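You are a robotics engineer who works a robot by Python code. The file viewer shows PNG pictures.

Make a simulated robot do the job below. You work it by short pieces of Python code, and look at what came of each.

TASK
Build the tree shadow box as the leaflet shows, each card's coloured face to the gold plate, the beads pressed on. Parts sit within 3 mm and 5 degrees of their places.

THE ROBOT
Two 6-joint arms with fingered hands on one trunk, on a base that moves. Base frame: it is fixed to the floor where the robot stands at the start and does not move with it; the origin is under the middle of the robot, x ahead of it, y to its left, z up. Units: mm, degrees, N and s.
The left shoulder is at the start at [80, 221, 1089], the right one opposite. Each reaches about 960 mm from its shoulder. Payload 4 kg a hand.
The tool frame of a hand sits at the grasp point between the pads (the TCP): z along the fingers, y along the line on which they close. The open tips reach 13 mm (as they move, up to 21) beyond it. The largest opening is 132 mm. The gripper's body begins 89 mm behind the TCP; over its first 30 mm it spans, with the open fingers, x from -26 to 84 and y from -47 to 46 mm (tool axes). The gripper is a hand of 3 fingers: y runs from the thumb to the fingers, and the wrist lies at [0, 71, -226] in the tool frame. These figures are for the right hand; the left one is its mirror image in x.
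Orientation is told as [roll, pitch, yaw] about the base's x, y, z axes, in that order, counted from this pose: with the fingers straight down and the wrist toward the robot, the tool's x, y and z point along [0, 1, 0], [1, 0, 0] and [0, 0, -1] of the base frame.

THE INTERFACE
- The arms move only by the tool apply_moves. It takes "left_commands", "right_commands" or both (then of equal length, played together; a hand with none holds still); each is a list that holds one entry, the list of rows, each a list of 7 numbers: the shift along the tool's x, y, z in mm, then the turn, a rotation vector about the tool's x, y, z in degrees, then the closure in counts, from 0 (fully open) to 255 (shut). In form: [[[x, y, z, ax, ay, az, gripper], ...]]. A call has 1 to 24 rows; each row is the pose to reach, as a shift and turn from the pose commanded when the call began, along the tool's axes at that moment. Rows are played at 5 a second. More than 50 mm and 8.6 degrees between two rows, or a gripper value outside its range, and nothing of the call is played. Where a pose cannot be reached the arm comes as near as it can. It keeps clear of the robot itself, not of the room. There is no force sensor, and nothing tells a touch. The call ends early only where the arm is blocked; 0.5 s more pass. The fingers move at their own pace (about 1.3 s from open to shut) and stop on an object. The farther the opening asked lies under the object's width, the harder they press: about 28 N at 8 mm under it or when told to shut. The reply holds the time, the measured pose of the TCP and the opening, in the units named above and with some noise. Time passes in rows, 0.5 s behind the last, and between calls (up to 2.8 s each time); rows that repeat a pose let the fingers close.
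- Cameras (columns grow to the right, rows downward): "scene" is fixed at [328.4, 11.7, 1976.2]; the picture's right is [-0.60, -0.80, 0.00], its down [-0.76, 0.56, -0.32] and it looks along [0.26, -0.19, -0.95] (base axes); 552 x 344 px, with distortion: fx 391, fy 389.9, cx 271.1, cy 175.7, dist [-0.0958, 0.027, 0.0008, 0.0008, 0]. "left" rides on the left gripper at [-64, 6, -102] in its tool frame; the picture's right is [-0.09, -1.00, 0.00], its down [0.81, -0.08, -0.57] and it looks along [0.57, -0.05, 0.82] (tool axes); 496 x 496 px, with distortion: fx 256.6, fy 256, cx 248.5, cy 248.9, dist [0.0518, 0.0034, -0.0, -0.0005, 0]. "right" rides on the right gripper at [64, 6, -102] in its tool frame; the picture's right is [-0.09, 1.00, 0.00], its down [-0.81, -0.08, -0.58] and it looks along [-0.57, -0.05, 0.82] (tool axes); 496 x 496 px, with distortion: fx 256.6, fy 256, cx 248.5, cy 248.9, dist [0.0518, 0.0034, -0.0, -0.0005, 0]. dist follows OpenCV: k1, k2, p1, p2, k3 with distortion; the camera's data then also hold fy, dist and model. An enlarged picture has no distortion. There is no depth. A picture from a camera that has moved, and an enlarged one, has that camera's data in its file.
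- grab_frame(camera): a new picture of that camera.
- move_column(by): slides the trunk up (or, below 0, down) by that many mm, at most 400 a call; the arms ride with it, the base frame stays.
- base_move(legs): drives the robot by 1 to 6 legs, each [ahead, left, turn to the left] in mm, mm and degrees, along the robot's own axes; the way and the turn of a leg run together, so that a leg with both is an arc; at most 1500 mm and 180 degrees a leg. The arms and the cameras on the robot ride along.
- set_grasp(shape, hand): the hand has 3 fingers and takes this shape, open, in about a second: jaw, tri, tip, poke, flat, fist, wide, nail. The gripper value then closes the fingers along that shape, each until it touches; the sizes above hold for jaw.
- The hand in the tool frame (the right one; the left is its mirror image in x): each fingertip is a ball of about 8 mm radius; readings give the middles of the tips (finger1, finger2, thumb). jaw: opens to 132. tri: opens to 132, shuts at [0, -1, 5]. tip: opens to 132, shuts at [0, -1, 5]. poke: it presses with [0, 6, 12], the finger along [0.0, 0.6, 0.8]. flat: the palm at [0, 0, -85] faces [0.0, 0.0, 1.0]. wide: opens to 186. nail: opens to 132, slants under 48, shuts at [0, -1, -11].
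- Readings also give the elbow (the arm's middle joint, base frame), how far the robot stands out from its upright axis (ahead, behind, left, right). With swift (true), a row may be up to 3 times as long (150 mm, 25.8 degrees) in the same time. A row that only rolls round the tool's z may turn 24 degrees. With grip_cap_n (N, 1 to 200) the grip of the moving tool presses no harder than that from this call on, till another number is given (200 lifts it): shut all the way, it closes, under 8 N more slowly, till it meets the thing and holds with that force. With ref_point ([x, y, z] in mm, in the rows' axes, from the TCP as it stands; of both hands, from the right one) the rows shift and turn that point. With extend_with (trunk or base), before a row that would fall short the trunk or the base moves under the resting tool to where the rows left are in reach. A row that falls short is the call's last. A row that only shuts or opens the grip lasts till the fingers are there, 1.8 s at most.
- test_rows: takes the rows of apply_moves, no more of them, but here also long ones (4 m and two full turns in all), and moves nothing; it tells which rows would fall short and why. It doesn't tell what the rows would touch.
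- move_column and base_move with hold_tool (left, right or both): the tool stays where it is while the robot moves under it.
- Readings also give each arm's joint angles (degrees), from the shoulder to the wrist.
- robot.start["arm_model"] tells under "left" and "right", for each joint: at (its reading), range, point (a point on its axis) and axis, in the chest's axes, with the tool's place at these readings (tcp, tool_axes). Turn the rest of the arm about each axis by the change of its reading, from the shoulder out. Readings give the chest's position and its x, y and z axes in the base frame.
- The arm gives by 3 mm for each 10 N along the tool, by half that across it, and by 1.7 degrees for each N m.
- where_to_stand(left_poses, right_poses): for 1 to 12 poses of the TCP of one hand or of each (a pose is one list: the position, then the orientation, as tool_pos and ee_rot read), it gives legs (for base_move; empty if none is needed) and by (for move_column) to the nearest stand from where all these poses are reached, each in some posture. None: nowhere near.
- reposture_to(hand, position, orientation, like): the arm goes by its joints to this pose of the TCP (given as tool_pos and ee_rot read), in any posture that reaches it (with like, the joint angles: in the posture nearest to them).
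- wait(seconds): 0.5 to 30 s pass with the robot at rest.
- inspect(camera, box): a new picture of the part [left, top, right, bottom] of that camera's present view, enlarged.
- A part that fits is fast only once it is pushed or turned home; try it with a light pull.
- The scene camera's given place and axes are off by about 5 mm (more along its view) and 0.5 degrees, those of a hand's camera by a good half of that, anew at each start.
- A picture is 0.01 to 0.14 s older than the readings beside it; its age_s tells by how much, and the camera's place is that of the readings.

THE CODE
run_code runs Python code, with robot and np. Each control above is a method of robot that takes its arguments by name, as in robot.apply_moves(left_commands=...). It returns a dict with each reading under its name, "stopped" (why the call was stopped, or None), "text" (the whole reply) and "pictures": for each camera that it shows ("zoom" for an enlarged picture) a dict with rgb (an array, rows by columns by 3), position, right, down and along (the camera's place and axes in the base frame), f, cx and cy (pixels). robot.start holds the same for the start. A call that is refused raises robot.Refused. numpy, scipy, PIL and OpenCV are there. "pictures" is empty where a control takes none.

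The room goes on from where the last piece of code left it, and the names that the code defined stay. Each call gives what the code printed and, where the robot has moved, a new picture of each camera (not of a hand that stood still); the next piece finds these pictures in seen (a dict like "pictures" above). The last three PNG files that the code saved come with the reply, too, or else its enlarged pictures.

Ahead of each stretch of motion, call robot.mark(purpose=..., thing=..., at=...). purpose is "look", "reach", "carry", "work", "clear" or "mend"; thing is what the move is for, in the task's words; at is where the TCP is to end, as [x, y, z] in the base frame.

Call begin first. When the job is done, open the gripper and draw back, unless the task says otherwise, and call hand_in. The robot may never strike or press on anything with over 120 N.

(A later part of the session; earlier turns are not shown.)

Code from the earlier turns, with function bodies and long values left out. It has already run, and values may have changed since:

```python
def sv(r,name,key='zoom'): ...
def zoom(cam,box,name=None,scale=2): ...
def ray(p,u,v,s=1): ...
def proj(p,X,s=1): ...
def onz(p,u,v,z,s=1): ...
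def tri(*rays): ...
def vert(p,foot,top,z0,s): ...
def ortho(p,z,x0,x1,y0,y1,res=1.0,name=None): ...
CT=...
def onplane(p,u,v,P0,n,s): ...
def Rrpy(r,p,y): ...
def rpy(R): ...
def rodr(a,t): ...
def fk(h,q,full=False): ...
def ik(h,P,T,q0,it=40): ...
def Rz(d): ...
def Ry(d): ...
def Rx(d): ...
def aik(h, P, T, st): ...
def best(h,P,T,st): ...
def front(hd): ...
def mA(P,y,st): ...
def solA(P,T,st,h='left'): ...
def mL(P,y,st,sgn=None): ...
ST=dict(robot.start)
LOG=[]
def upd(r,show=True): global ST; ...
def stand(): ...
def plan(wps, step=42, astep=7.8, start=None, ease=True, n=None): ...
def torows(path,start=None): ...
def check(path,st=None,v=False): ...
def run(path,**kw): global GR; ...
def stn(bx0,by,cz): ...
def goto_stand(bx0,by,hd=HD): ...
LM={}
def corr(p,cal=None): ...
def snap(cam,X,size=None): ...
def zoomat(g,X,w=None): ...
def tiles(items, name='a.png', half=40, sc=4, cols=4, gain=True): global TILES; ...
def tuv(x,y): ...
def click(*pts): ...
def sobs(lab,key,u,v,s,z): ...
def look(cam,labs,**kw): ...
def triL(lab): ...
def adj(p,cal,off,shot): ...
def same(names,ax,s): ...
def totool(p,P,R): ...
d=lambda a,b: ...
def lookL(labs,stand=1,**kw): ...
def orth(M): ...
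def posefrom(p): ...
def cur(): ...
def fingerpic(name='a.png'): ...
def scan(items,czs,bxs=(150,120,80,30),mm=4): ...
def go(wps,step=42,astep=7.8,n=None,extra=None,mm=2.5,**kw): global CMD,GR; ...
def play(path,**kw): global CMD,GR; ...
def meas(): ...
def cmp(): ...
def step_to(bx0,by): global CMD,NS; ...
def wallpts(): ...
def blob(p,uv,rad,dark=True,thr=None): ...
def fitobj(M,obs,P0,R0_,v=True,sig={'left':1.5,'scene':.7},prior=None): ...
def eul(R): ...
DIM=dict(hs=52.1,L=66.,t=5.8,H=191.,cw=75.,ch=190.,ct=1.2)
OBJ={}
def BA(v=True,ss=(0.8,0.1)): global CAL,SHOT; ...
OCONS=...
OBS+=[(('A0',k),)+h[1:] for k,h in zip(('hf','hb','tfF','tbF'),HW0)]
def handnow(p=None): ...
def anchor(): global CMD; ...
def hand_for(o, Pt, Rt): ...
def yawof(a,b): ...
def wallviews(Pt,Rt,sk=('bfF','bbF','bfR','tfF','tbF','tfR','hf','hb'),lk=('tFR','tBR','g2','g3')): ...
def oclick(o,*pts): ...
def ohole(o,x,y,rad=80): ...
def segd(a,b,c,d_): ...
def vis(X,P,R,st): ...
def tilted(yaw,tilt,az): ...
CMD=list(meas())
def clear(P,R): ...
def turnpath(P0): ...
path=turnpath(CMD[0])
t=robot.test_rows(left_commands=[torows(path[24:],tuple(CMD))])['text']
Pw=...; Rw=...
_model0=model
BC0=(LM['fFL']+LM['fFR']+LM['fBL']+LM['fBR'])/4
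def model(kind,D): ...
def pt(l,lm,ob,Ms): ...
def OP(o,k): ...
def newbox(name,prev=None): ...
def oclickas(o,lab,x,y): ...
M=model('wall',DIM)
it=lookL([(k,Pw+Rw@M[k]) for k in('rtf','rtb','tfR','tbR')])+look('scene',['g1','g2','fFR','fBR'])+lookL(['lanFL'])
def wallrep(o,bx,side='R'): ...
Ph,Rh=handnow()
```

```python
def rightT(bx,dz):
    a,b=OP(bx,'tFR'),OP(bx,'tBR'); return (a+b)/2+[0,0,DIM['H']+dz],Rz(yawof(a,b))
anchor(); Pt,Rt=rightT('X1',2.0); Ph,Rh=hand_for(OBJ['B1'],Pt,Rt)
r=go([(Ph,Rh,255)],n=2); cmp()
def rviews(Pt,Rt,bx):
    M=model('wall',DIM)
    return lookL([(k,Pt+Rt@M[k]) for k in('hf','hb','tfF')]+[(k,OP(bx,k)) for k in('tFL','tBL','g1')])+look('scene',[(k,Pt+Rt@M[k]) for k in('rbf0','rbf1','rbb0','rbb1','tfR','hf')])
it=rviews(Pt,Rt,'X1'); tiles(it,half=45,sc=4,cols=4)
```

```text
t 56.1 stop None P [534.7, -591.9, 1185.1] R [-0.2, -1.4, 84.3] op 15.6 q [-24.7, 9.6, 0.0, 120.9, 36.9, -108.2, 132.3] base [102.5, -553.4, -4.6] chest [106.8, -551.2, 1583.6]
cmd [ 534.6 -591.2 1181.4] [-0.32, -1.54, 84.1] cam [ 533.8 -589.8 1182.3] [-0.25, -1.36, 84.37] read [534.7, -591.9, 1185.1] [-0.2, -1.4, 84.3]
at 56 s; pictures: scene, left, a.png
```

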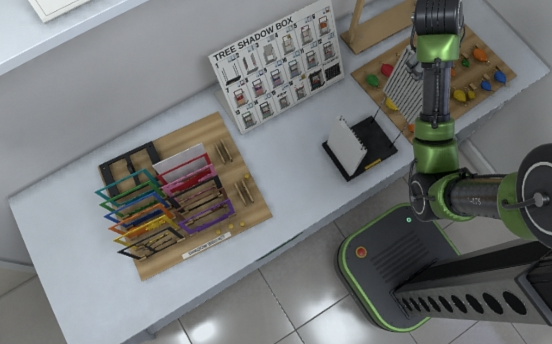

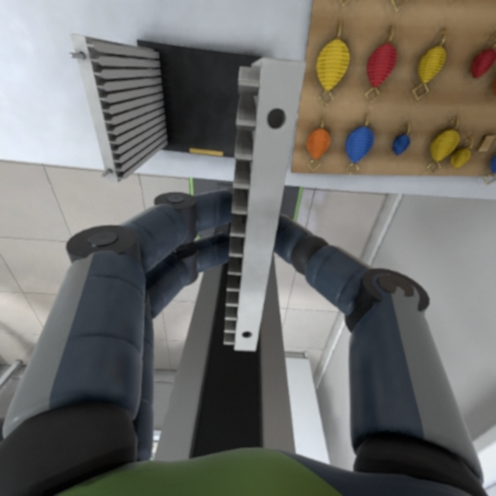

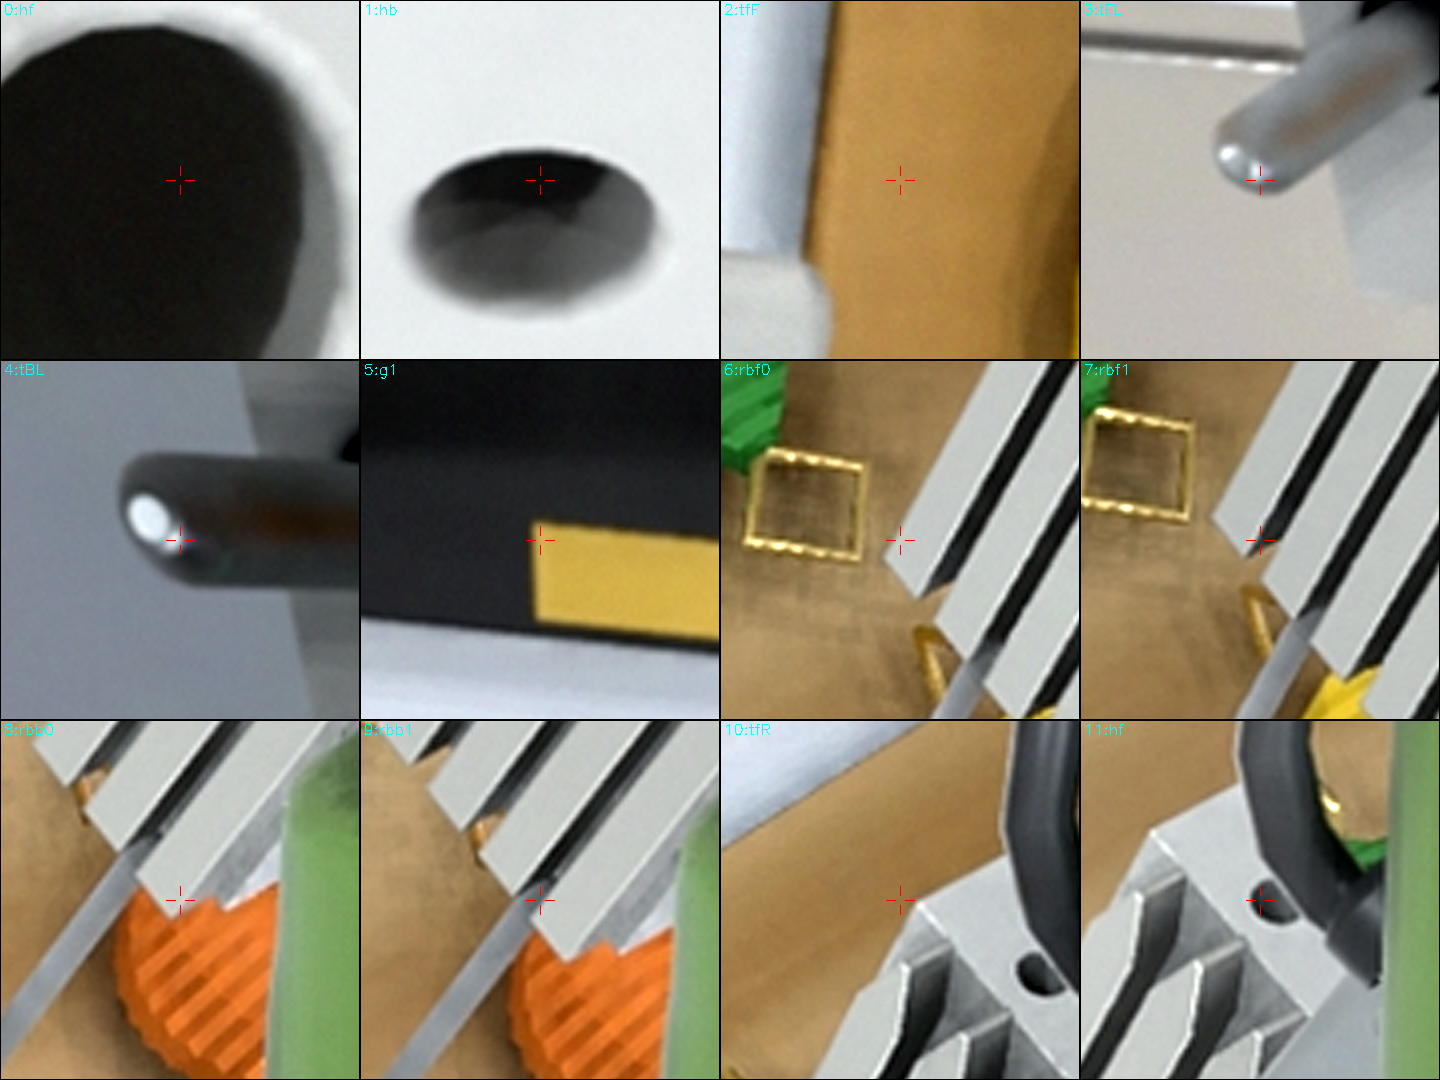

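```python
OBJ['B2']=dict(kind='wall',P=Pt.copy(),R=Rt.copy())
print(ohole('B2',140,260))
oclick('B2',(534,231),(835,258),(885,559),(1248,559),(173,920),(531,918),(917,904))
oclick('X1',(1236,162),(150,520),(533,521))
BA(); wallrep('B2','X1')
def inhand(o):
    Ph,Rh=handnow(); print('hand',Ph,np.round(rpy(Rh),2).tolist(),'obj in hand',np.round(Rh.T@(OBJ[o]['P']-Ph),2).tolist(),eul(np.diag([1,-1,-1])@Rh.T@OBJ[o]['R']),ST['left_fingertips'])
inhand('B2'); print([L['left_fingertips'] for L in LOG[-5:]])
```

```text
[-4.3  1.1]
cost 59.8 {'hs': 52.07, 'L': 65.94, 't': 5.86, 'H': 191.02, 'cw': 74.9, 'ch': 190.02, 'ct': 1.2, 'rw': 3.42, 'rd': 6.12, 'pit': 10.0}
scene [0.62, 4.47, 3.41, -0.23, 0.03, 0.29] sd [1.16, 1.46, 1.89, 0.07, 0.05, 0.08]
left [-0.87, 0.81, -1.84, -0.0, 0.09, 0.12] sd [0.49, 1.1, 1.57, 0.05, 0.07, 0.08]
shots {10: [-0.45, 1.7, -0.87, 0.04, 0.06, 0.05], 11: [-0.7, -0.77, 0.58, 0.11, -0.08, 0.06], 12: [-0.03, -0.5, 0.41, -0.02, 0.04, -0.05], 17: [0.51, -0.29, -0.13, 0.0, 0.01, -0.05], 21: [0.46, 0.92, -0.43, 0.07, 0.04, -0.01], 22: [-0.4, -0.53, 0.07, 0.03, 0.03, -0.05], 3: [-0.26, -0.05, -0.9, -0.06, 0.06, -0.03], 4: [-0.2, 0.2, 0.2, -0.05, -0.05, -0.01], 5: [0.75, 0.19, 0.07, 0.0, -0.0, -0.0], 6: [-0.3, -0.34, 0.39, -0.05, 0.0, 0.04], 9: [0.81, -0.12, 0.41, 0.03, 0.04, 0.04]}
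scene s [('brownR', [-0.4, -1.3]), (('A1', 'tbF'), [-1.1, -0.7]), (('B1', 'rtf'), [1.2, 1.9])]
[ 533.3 -593.7 1199.9] [-1.19, 0.01, 174.46] front [-1.24, 3.13, 2.76] back [-1.25, 3.63, 2.77]
hand [ 533.3 -590.2 1182.4] [-0.21, -1.39, 84.32] obj in hand [-0.38, -2.98, -17.54] [0.19, -0.21, 0.14] [[-12.4, 13.3, 3.7], [11.9, 14.2, 4.2], [0.1, -13.4, 4.0]]
[[[-12.0, 16.2, 3.7], [12.2, 16.0, 3.1], [0.6, -13.5, 3.4]], [[-12.0, 16.2, 3.7], [12.2, 16.0, 3.1], [0.6, -13.5, 3.4]], [[-12.0, 16.2, 3.7], [12.6, 15.2, 3.6], [0.6, -13.5, 3.4]], [[-12.2, 15.2, 4.0], [12.6, 15.2, 3.6], [-0.1, -13.4, 2.9]], [[-12.4, 13.3, 3.7], [11.9, 14.2, 4.2], [0.1, -13.4, 4.0]]]
at 56 s; pictures: none, as the robot has not moved
```

```python
anchor(); Pt,Rt=rightT('X1',1.8); Ph,Rh=hand_for(OBJ['B2'],Pt,Rt)
r=go([(Ph,Rh,255)],n=2); cmp(); print(ST['left_fingertips'])
it=rviews(Pt,Rt,'X1'); tiles(it,half=45,sc=4,cols=4)
```

```text
t 57.3 stop None P [535.1, -591.7, 1183.9] R [-0.2, 0.0, 83.9] op 15.6 q [-23.8, 9.2, 0.0, 120.8, 38.4, -107.5, 131.5] base [102.5, -553.4, -4.6] chest [106.8, -551.3, 1583.6]
cmd [ 535.  -590.  1181.4] [-0.21, -0.19, 84.05] cam [ 533.9 -590.8 1181.3] [-0.33, -0.06, 84.07] read [535.1, -591.7, 1183.9] [-0.2, 0.0, 83.9]
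[[-12.4, 13.3, 3.7], [11.9, 14.2, 4.2], [0.1, -13.4, 4.0]]
at 57 s; pictures: scene, a.png
```

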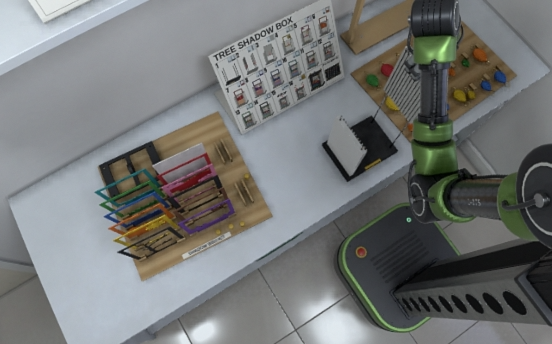

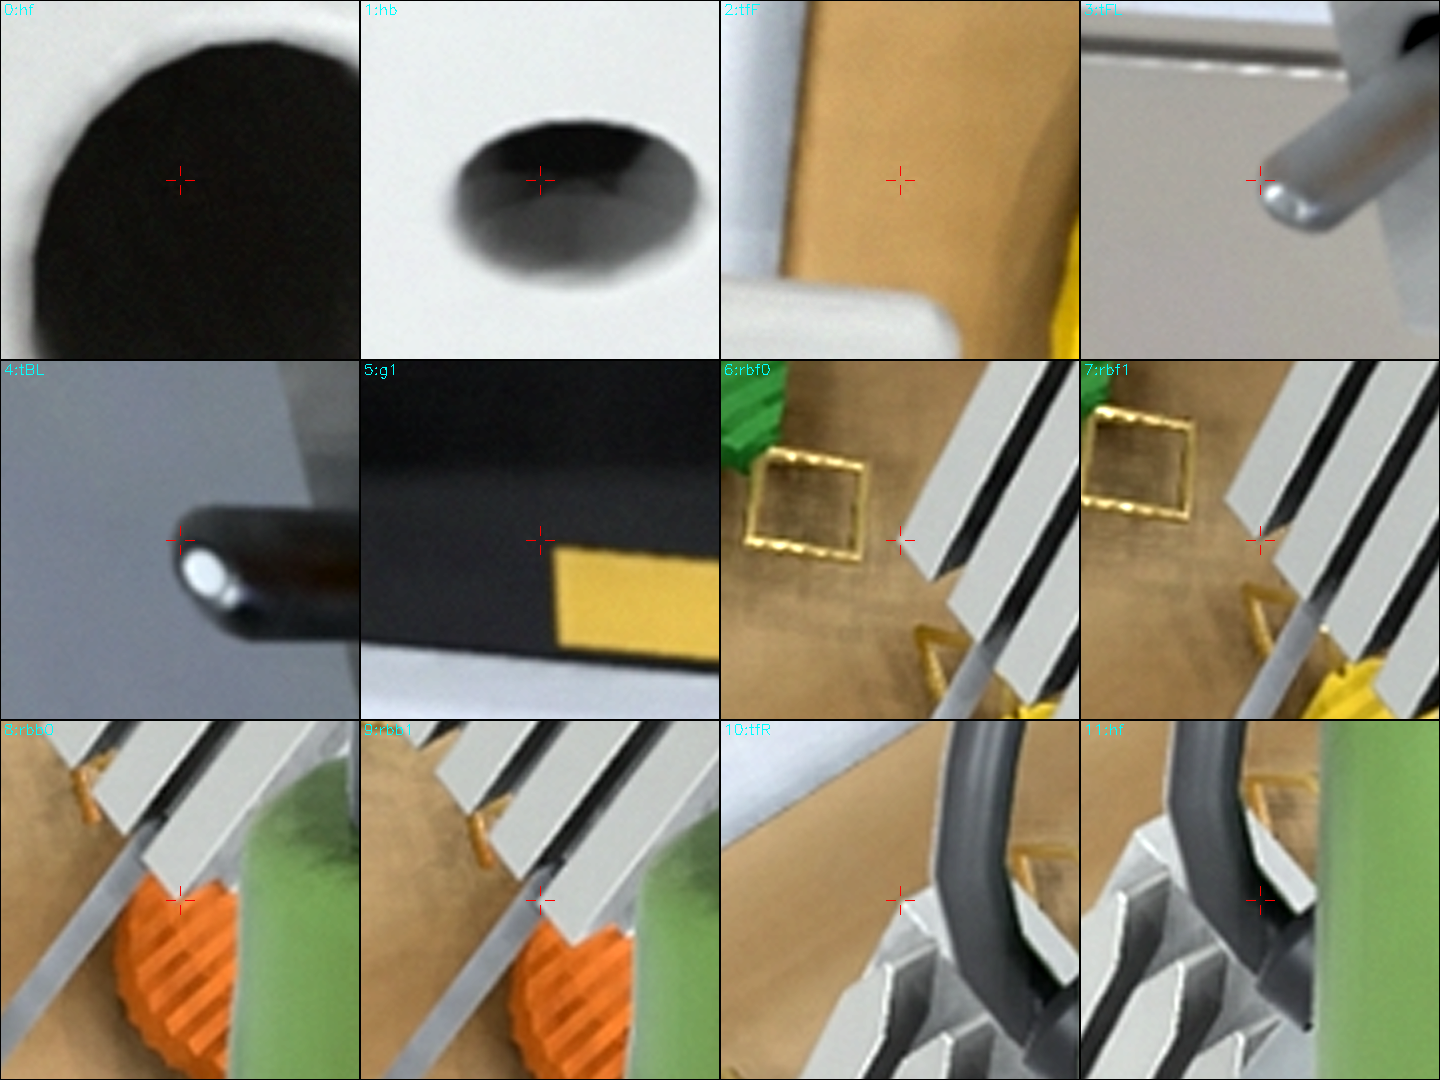

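```python
robot.mark(purpose='work',thing='side wall',at=[535,-590,970])
Ph,Rh=CMD
r=play([(Ph-[0,0,dz],Rh,255) for dz in (1.5,4,8,12,16)]); cmp(); print(ST['left_fingertips'])
Pt2=Pt-[0,0,16]
it=rviews(Pt2,Rt,'X1'); tiles(it[:2]+it[3:5]+it[6:],half=45,sc=3,cols=5)
```

```text
t 58.9 stop None P [534.5, -592.6, 1167.5] R [-0.2, 0.0, 83.9] op 15.8 q [-23.9, 7.8, 0.0, 119.4, 37.9, -105.3, 129.8] base [102.5, -553.4, -4.6] chest [106.8, -551.3, 1583.6]
cmd [ 535.  -590.  1165.4] [-0.21, -0.19, 84.05] cam [ 534.  -590.7 1165.3] [-0.22, -0.14, 84.04] read [534.5, -592.6, 1167.5] [-0.2, 0.0, 83.9]
[[-12.4, 13.3, 3.7], [11.9, 14.2, 4.2], [0.1, -13.4, 4.0]]
at 59 s; pictures: scene, left, a.png
```

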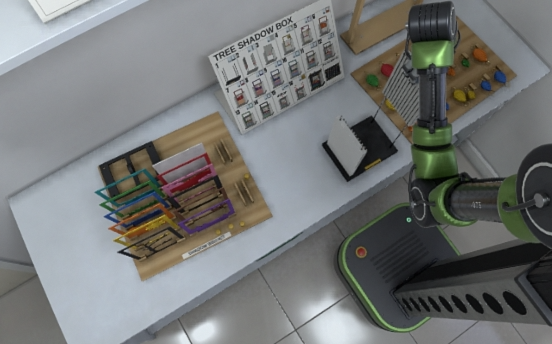

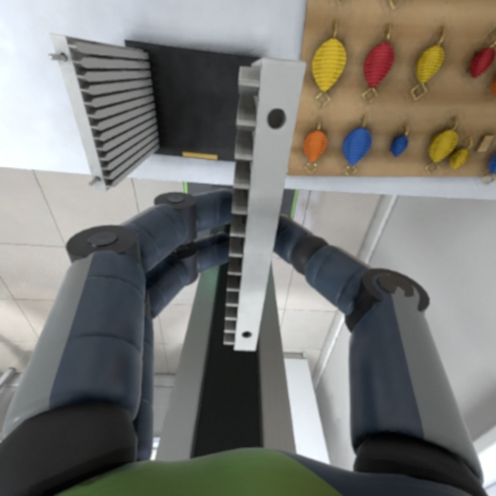

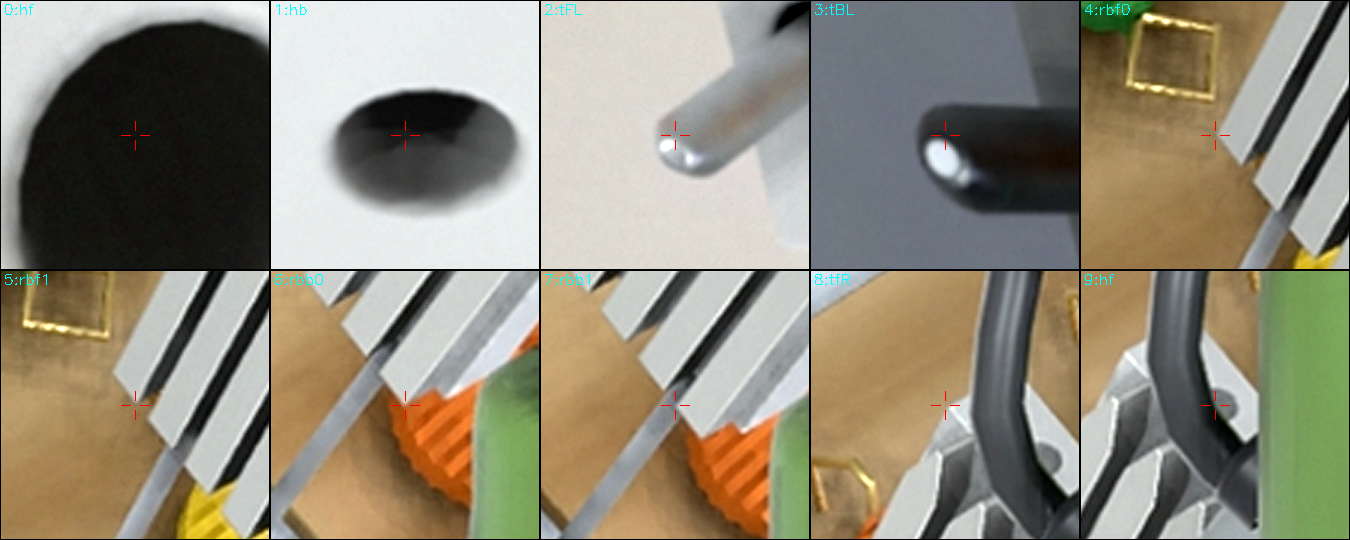

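```python
C0={k:(LM[k+'L']+LM[k+'R'])/2 for k in CT}
BX=OBJ['X1']['P']
st0=list(stand())
for cz in (1540,1550,1565,1584):
    st0[3]=cz; print(cz,[ (z,round(solA([*C0['white'][:2],z],Rrpy(0,0,170.3),st0)[0],1)) for z in (968,1000,1200)],
     'front',[round(solA([BX[0]-55,BX[1]+5,1203],Rrpy(0,0,174.1),stn(b,-830,cz))[0],1) for b in (140,110,80)],'rear',[round(solA([BX[0]+55,BX[1]-5,1203],Rrpy(0,0,174.1),stn(b,-830,cz))[0],1) for b in (140,110,80)],
     'teal',[round(solA([*C0['teal'][:2],968],Rrpy(0,0,170.3),stn(145,b,cz))[0],1) for b in (-330,-300,-270)])
```

```text
1540 [(968, np.float64(12.2)), (1000, np.float64(24.1)), (1200, np.float64(29.4))] front [np.float64(3.4), np.float64(7.7), np.float64(8.2)] rear [np.float64(6.4), np.float64(6.1), np.float64(5.9)] teal [np.float64(20.3), np.float64(28.6), np.float64(33.1)]
1550 [(968, np.float64(5.8)), (1000, np.float64(21.1)), (1200, np.float64(29.9))] front [np.float64(4.1), np.float64(8.6), np.float64(8.8)] rear [np.float64(6.8), np.float64(6.5), np.float64(6.3)] teal [np.float64(16.4), np.float64(25.7), np.float64(32.3)]
1565 [(968, -50), (1000, np.float64(15.5)), (1200, np.float64(30.8))] front [np.float64(5.3), np.float64(9.7), np.float64(9.7)] rear [np.float64(7.5), np.float64(7.1), np.float64(6.8)] teal [np.float64(8.2), np.float64(20.6), np.float64(28.1)]
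1584 [(968, -50), (1000, np.float64(4.0)), (1200, np.float64(31.9))] front [np.float64(6.8), np.float64(11.2), np.float64(10.7)] rear [np.float64(8.3), np.float64(7.8), np.float64(7.5)] teal [-50, np.float64(11.7), np.float64(21.7)]
at 59 s; pictures: none, as the robot has not moved
```

```python
z0=ST['chest position'][2]
r=upd(robot.move_column(by=-44)); dzc=ST['chest position'][2]-z0; print(dzc); CMD[0]=CMD[0]+[0,0,dzc]; cmp()
Ph,Rh=CMD; rem=192.4+dzc+0.3
ds=[5,15,29,45,62,79,96,112,126,137,144,rem-1.2,rem]
r=play([(Ph-[0,0,dz],Rh,255) for dz in ds]+[(Ph-[0,0,rem],Rh,190)]); cmp()
Pt2=Pt-[0,0,208.4]
M=model('wall',DIM)
it=look('scene',[(k,Pt2+Rt@M[k]) for k in('rbb0','tfR')]+[(k,OP('X1',k)) for k in('tBR','tBL','tFL','g1')]); tiles(it,half=45,sc=4,cols=3)
```

```text
t 60.3 stop None P [534.8, -591.3, 1124.3] R [-0.2, 0.0, 83.9] op 15.8 q [-23.8, 7.7, 0.0, 119.3, 37.8, -105.1, 129.6] base [102.5, -553.4, -4.6] chest [105.6, -552.2, 1541.3]
-42.299999999999955
cmd [ 535.  -590.  1123.1] [-0.21, -0.19, 84.05] cam [ 534.2 -590.2 1122.8] [-0.3, -0.03, 84.05] read [534.8, -591.3, 1124.3] [-0.2, 0.0, 83.9]
t 64.0 stop None P [536.1, -591.9, 972.4] R [-0.2, 0.0, 83.9] op 33.5 q [-23.7, 0.7, 0.0, 101.1, 36.5, -85.0, 114.4] base [102.5, -553.4, -4.6] chest [105.6, -552.2, 1541.2]
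cmd [ 535.  -590.   972.7] [-0.21, -0.19, 84.05] cam [ 535.3 -592.2  972.1] [-0.3, -0.03, 84.06] read [536.1, -591.9, 972.4] [-0.2, 0.0, 83.9]
at 64 s; pictures: scene, right, left, a.png
```

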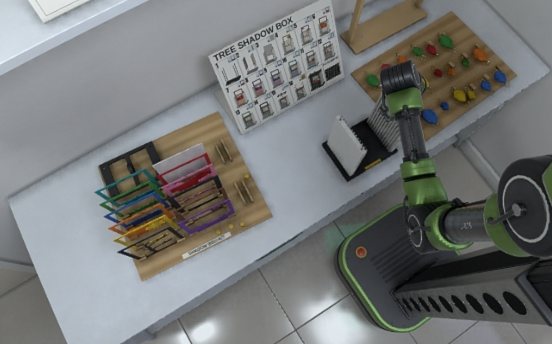

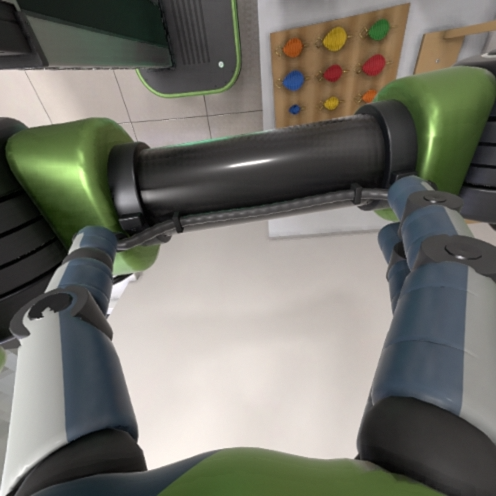

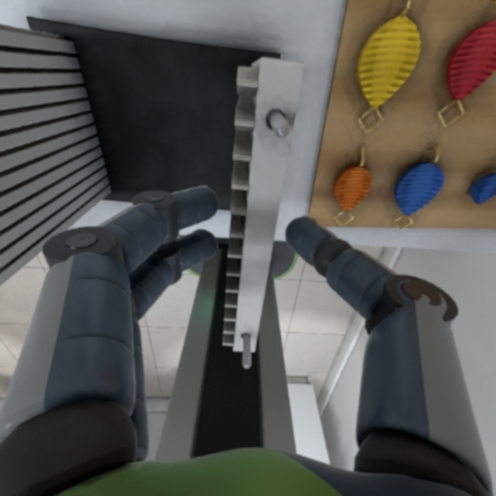

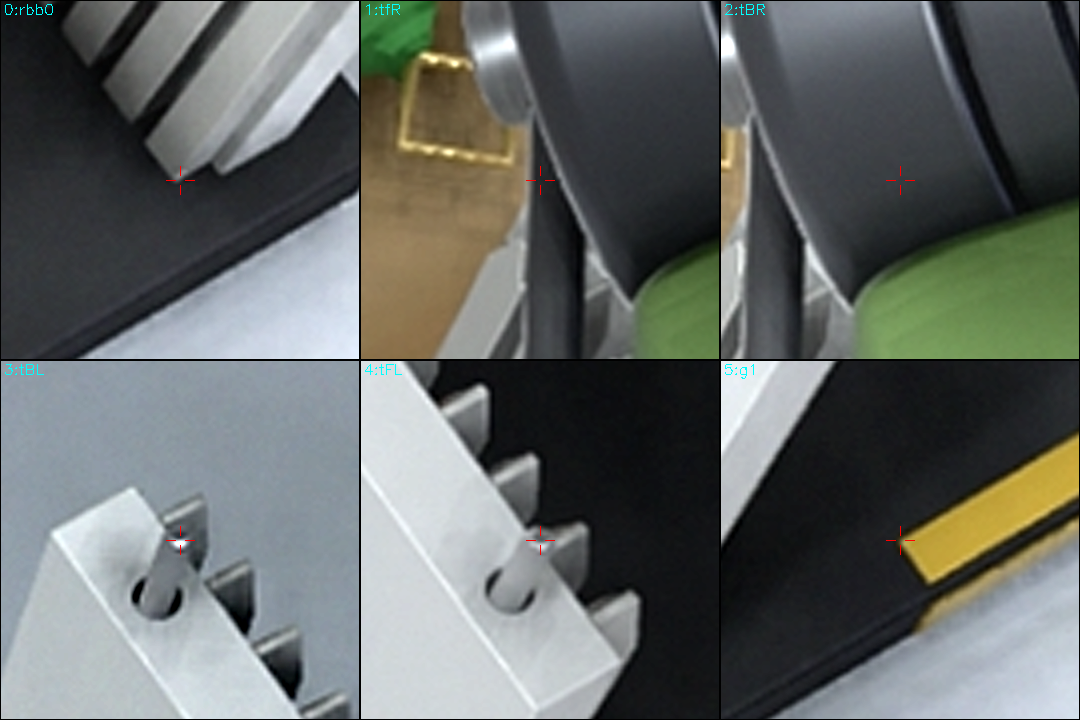

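```python
Ph,Rh=CMD
robot.mark(purpose='clear',thing='side wall',at=[540,-585,1045])
CY={k:yawof(LM[k+'L'],LM[k+'R'])+90 for k in CT}; print({k:round(v,2) for k,v in CY.items()}); KY=float(np.mean(list(CY.values())))
c=C0['white']
path=plan([(Ph+[0,0,38],Rh,190),((560,-540,1062),Rrpy(0,0,95),200),((660,-300,1065),Rrpy(0,0,132),215),(c+[-20,-35,70],Rrpy(0,0,166),225),(c+[0,0,26],Rrpy(0,0,KY),225)],start=tuple(CMD))
print(len(path),check(path))
robot.mark(purpose='reach',thing='white card',at=[float(c[0]),float(c[1]),972])
r=play(path); cmp(); print(ST['left_fingertips'])
it=lookL(['whiteL','whiteR','redL','redR','pinkL','pinkR','kitBR','tealR']); tiles(it,half=64,sc=3,cols=4)
```

```text
{'teal': 170.35, 'green': 170.47, 'blue': 170.51, 'orange': 170.33, 'yellow': 170.39, 'tree': 170.17, 'white': 170.3, 'red': 170.3, 'pink': 170.35, 'frame': 170.19, 'brown': 170.25, 'purple': 170.22}
19 19.9
t 69.2 stop None P [801.3, -16.8, 1000.0] R [0.1, 0.2, 169.9] op 16.8 q [36.8, 43.7, 0.0, 41.1, 31.4, -57.1, 126.9] base [102.5, -553.4, -4.6] chest [107.8, -550.1, 1541.0]
cmd [ 796.8  -14.7 1000.7] [0.0, 0.0, 170.32] cam [802.1 -15.7 998.5] [0.26, 0.15, 169.95] read [801.3, -16.8, 1000.0] [0.1, 0.2, 169.9]
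[[-12.4, 15.8, 5.0], [12.4, 15.9, 5.2], [-0.2, -17.0, 4.3]]
at 69 s; pictures: scene, left, a.png
```

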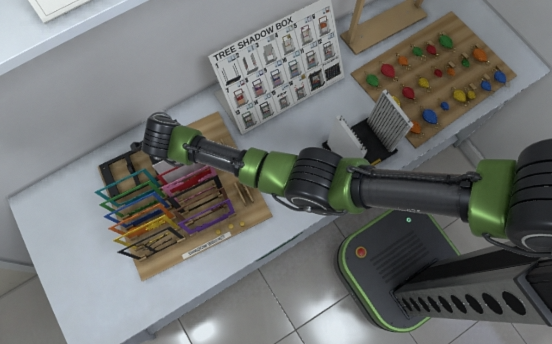

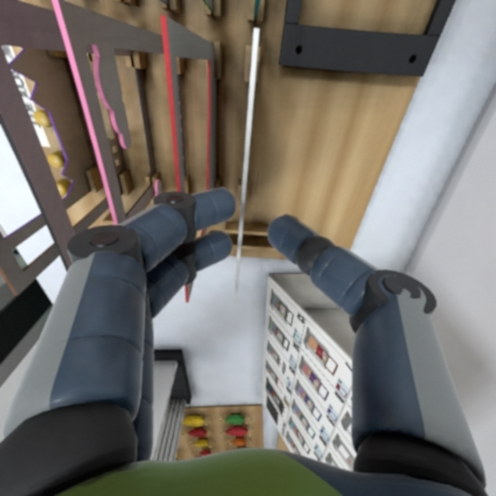

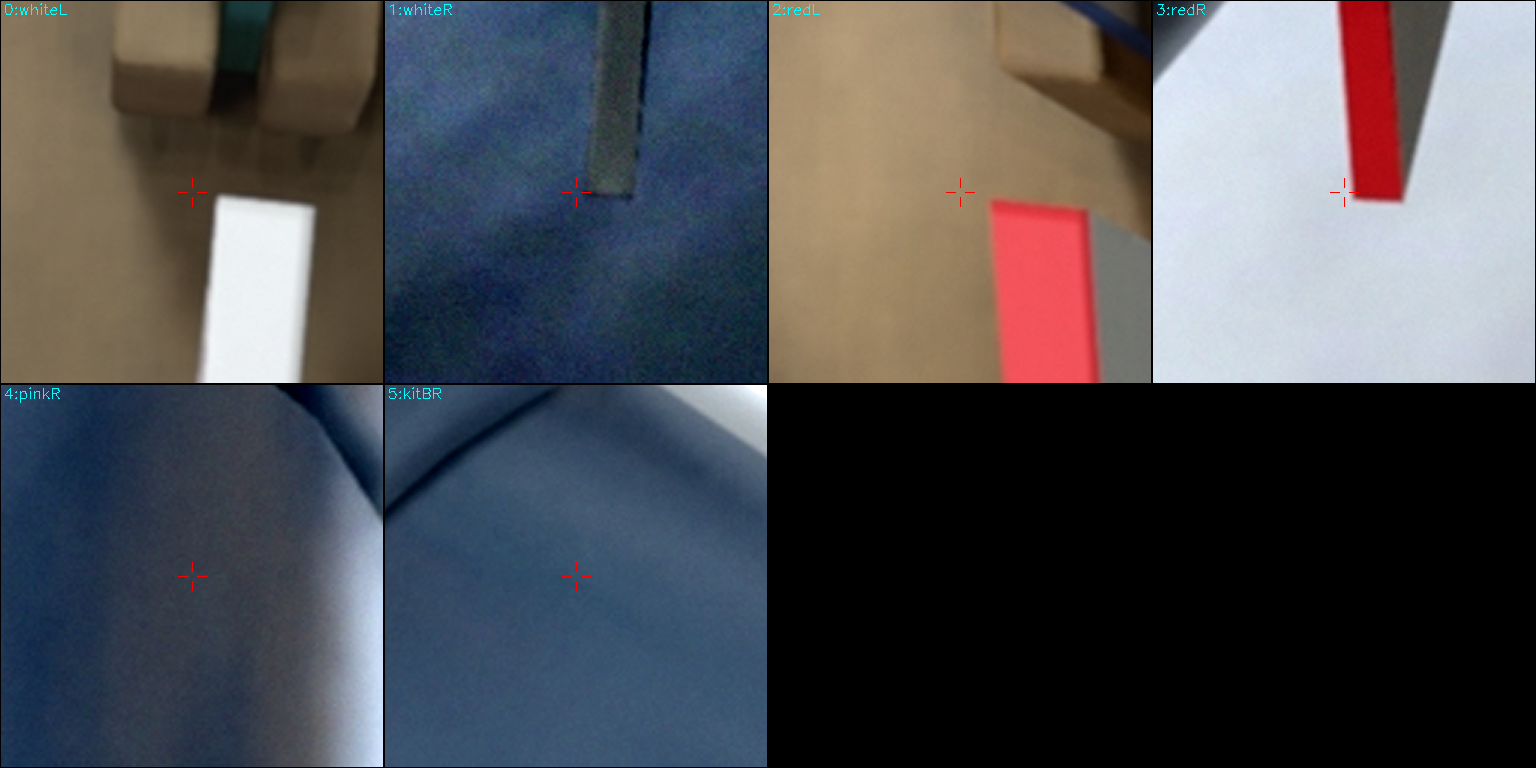

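```python
click((266,201),(610,195),(1039,205),(1379,200)); DIM['ct']=1.0
BA(); anchor(); print(CMD[0],rpy(CMD[1]))
def cardtop(k): return (LM[k+'L']+LM[k+'R'])/2, yawof(LM[k+'L'],LM[k+'R'])+90
c,yc=cardtop('white'); print(c,yc)
Rg=Rrpy(0,0,yc); GW=c-Rg@np.array([0,-0.3,-1.8]); print(GW)
r=go([(GW,Rg,232)],step=14,extra=[(GW,Rg,255)]); cmp(); print(ST['left_fingertips'])
def cardviews(Pt,Rt,lk=('tLm','tRm','bLf','bRf')):
    M=model('card',DIM); return lookL([(k,Pt+Rt@M[k]) for k in lk])
it=cardviews(c,Rz(yc-180))+lookL(['redL','redR']); tiles(it,half=64,sc=3,cols=3)
```

```text
cost 60.9 {'hs': 52.06, 'L': 65.93, 't': 5.86, 'H': 191.04, 'cw': 74.93, 'ch': 190.0, 'ct': 1.0, 'rw': 3.42, 'rd': 6.12, 'pit': 10.0}
scene [0.48, 3.85, 3.53, -0.25, 0.04, 0.34] sd [1.12, 1.37, 1.86, 0.07, 0.05, 0.07]
left [-1.08, 0.93, -1.69, 0.01, 0.07, 0.17] sd [0.43, 1.09, 1.52, 0.05, 0.07, 0.07]
shots {10: [-0.51, 1.79, -0.9, 0.05, 0.06, 0.05], 11: [-0.77, -0.7, 0.55, 0.11, -0.08, 0.05], 12: [-0.1, -0.42, 0.38, -0.02, 0.04, -0.05], 17: [0.65, -0.33, -0.15, -0.0, 0.0, -0.05], 21: [0.52, 0.66, -0.37, 0.06, 0.04, -0.01], 22: [-0.34, -0.78, 0.12, 0.02, 0.03, -0.05], 27: [-0.7, 0.13, -0.02, 0.01, 0.02, 0.01], 3: [-0.09, -0.17, -0.88, -0.06, 0.05, -0.04], 4: [-0.03, 0.25, 0.2, -0.04, -0.06, -0.01], 5: [0.92, 0.26, 0.07, 0.01, -0.01, -0.0], 6: [-0.14, -0.27, 0.39, -0.05, -0.0, 0.04], 9: [0.76, -0.05, 0.38, 0.04, 0.04, 0.04]}
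scene s [('brownR', [-0.4, -1.3]), (('A1', 'tbF'), [-1.1, -0.6]), (('B1', 'rtf'), [1.2, 1.9])]
[801.4 -15.5 998.5] [  0.3   0.1 170. ]
[797.2 -15.  974.7] 170.20375937029246
[796.9 -14.9 972.9]
t 72.1 stop None P [796.1, -17.1, 975.2] R [-0.1, 0.3, 170.4] op 1.2 q [37.0, 43.9, 0.0, 36.5, 32.7, -52.8, 124.2] base [102.5, -553.4, -4.6] chest [107.9, -549.9, 1541.0]
cmd [796.9 -14.9 972.9] [0.0, 0.0, 170.2] cam [795.1 -15.8 973.2] [-0.03, 0.14, 170.46] read [796.1, -17.1, 975.2] [-0.1, 0.3, 170.4]
[[-11.8, 6.3, 3.6], [11.7, 6.3, 3.8], [-0.8, -6.9, 1.7]]
at 72 s; pictures: scene, left, a.png
```

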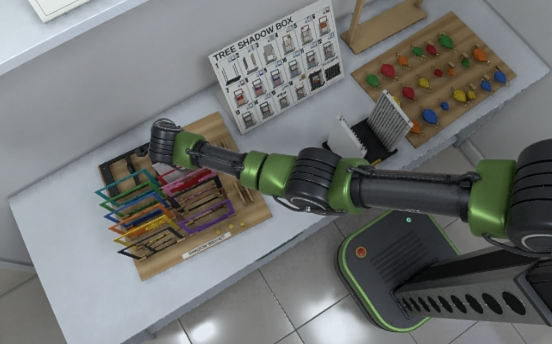

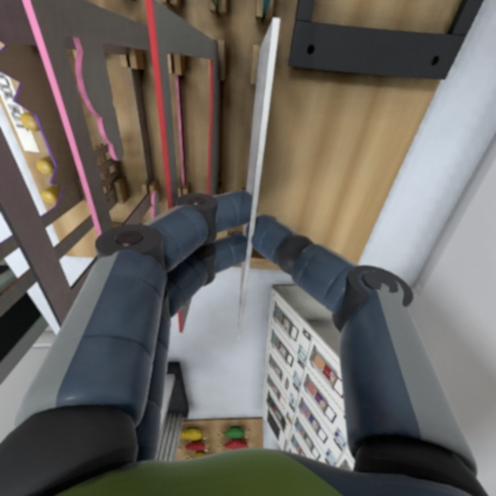

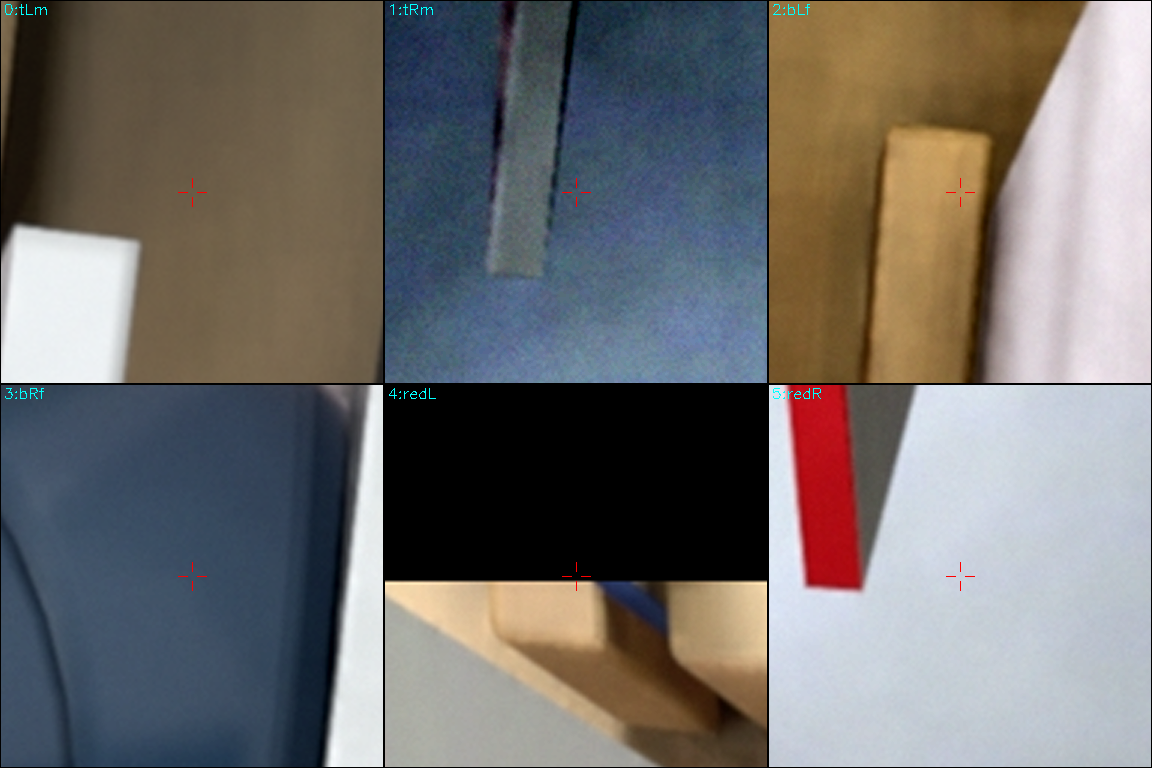

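```python
KW0=[tuv(77,233),tuv(515,274)]
BOX='X1'
def boxframe(bx=None):
    bx=bx or BOX; t={k:OP(bx,'t'+k) for k in('FL','FR','BL','BR')}
    c=sum(t.values())/4; y=yawof(t['BL']+t['BR'],t['FL']+t['FR']); return np.array([c[0],c[1],BC0[2]]),y
def slot(i,bx=None):
    c,y=boxframe(bx); return c+Rz(y)@np.array([55-10.*i,0,0]),y
PST=(110,-830)
def carry(i,GW,Rg,pitch=0):
    s,y=slot(i); b=ST['robot x, y, heading']; dlt=np.array([PST[0]+.08*PST[1]-b[0],PST[1]-b[1],0])
    E=np.array([s[0],s[1],1209])-dlt
    up=np.array([GW[0],GW[1],1180]); dv=E-up; dv[2]=0
    return [(GW+[0,0,25],Rg,255),(GW+[0,0,150],Rg,255),(up+dv*0.04+[0,0,8],Rg,255),(up+dv*0.3+[0,0,27],Rrpy(0,pitch,y+180-2),255),(E,Rrpy(0,pitch,y+180),255)]
s,y=slot(0); print(s,y)
robot.mark(purpose='carry',thing='white card',at=[float(s[0]),float(s[1]),987])
path=plan(carry(0,GW,Rg),step=40,start=tuple(CMD)); print(len(path),check(path)); print(np.array([p_[0] for p_ in path]))
r=play(path); print(ST['left_fingertips'])
r=step_to(*PST); CMD=list(meas()); cmp(); print(ST['left_fingertips'])
zoom('scene',[310,70,430,190],'b.png',2);
```

```text
[ 598.2 -517.   798.3] -5.892868111290002
14 5.5
[[ 796.9  -14.9  991.6]
 [ 796.9  -14.9 1029.2]
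 [ 796.9  -14.9 1066.7]
 [ 796.9  -14.9 1104.3]
 [ 796.5  -15.7 1141.8]
 [ 793.3  -20.8 1178.8]
 [ 778.5  -44.7 1200.1]
 [ 759.   -76.1 1206.6]
 [ 739.2 -107.9 1207.7]
 [ 719.4 -139.9 1208.3]
 [ 699.6 -171.8 1208.7]
 [ 679.9 -203.7 1208.9]
 [ 664.  -229.2 1209. ]
 [ 657.1 -240.4 1209. ]]
t 76.2 stop None P [657.2, -243.4, 1209.8] R [-0.1, 0.0, 174.3] op 1.3 q [19.4, 17.7, 0.0, 123.2, 13.4, -102.2, 166.9] base [102.5, -553.4, -4.6] chest [108.0, -551.1, 1541.7]
[[-11.8, 6.3, 3.6], [11.7, 6.3, 3.8], [0.0, -6.7, 2.4]]
t 79.1 stop None P [598.9, -512.0, 1209.1] R [0.1, 0.1, 174.5] op 1.0 q [19.5, 17.7, 0.0, 123.2, 13.5, -102.2, 166.8] base [45.8, -823.2, -4.2] chest [50.4, -821.1, 1541.7]
cmd [ 599.5 -511.3 1208.4] [0.13, 0.06, 174.5] cam [ 600.2 -510.6 1207.7] [0.16, 0.03, 174.51] read [598.9, -512.0, 1209.1] [0.1, 0.1, 174.5]
[[-11.8, 6.3, 3.6], [11.7, 6.3, 3.8], [0.0, -6.7, 2.4]]
at 79 s; pictures: scene, right, left, b.png
```

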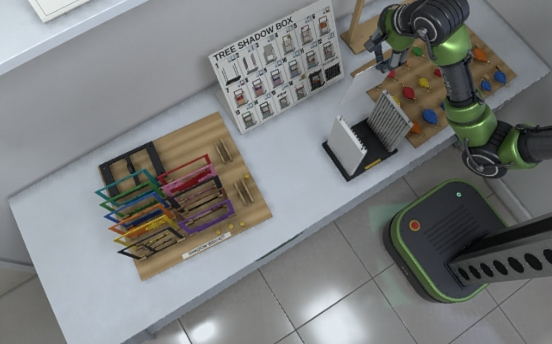

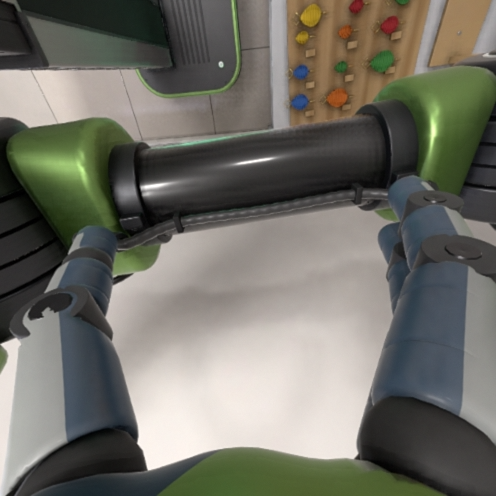

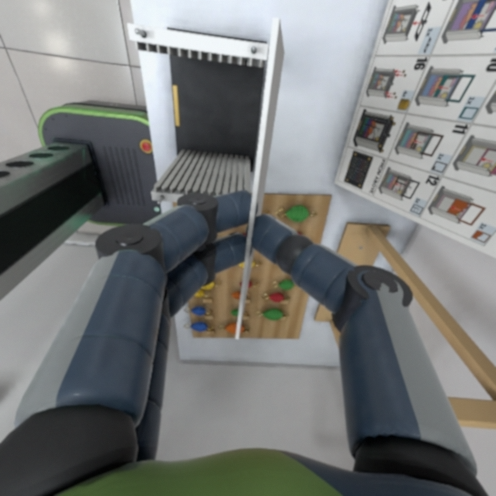

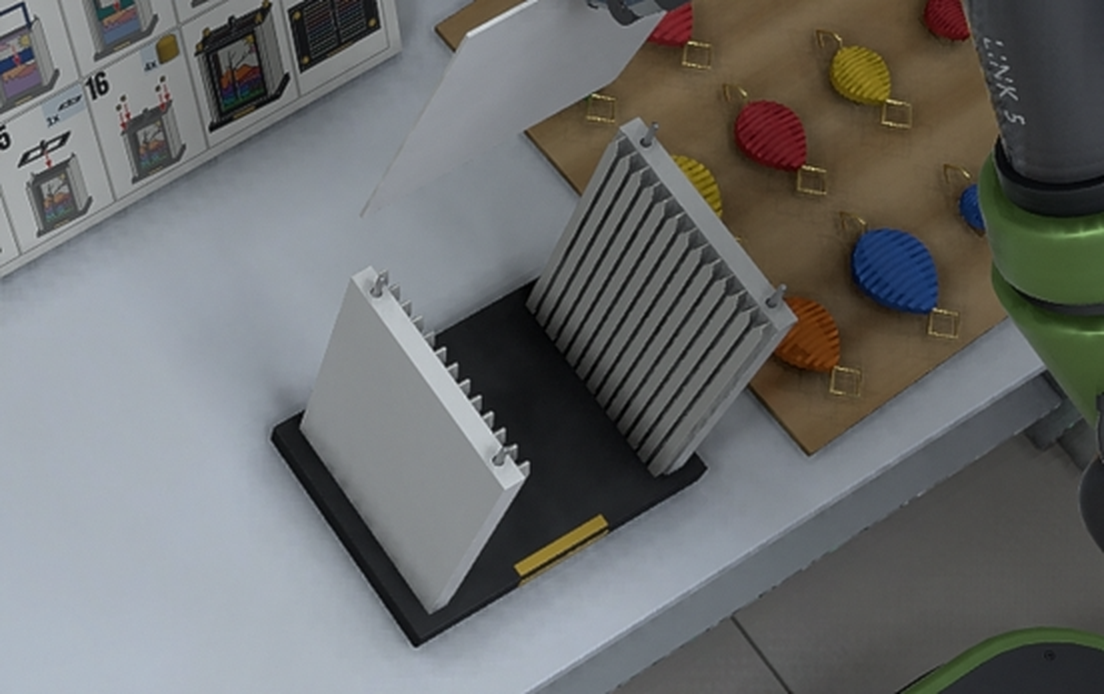

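```python
P,R=cur(); F2=Rz(90)@np.diag([1,-1,-1])
def card_in_hand(P,R,pitch,off=(0,-.3,-1.8)):
    # card frame: x back, y left, z up
    Rc=R@np.array([[0,-1,0],[-1,0,0],[0,0,-1.]]).T@Ry(pitch)
    return P+R@np.array(off),Rc
Pc,Rc=card_in_hand(P,R,-7); M=model('card',DIM); print(eul(Rc),Pc+Rc@M['bLk'])
it=lookL([(k,Pc+Rc@M[k]) for k in('tLm','tRm','bLk')]+[(k,OP(BOX,k)) for k in('tFL','tBL','g1','g2','tFR')])+look('scene',[(k,Pc+Rc@M[k]) for k in('bLf','bRf','tLf','tRf')])
tiles(it,half=95,sc=2,cols=4)
```

```text
[-0.17, -7.03, -5.47] [ 631.7 -438.9 1020.8]
at 79 s; pictures: a.png
```

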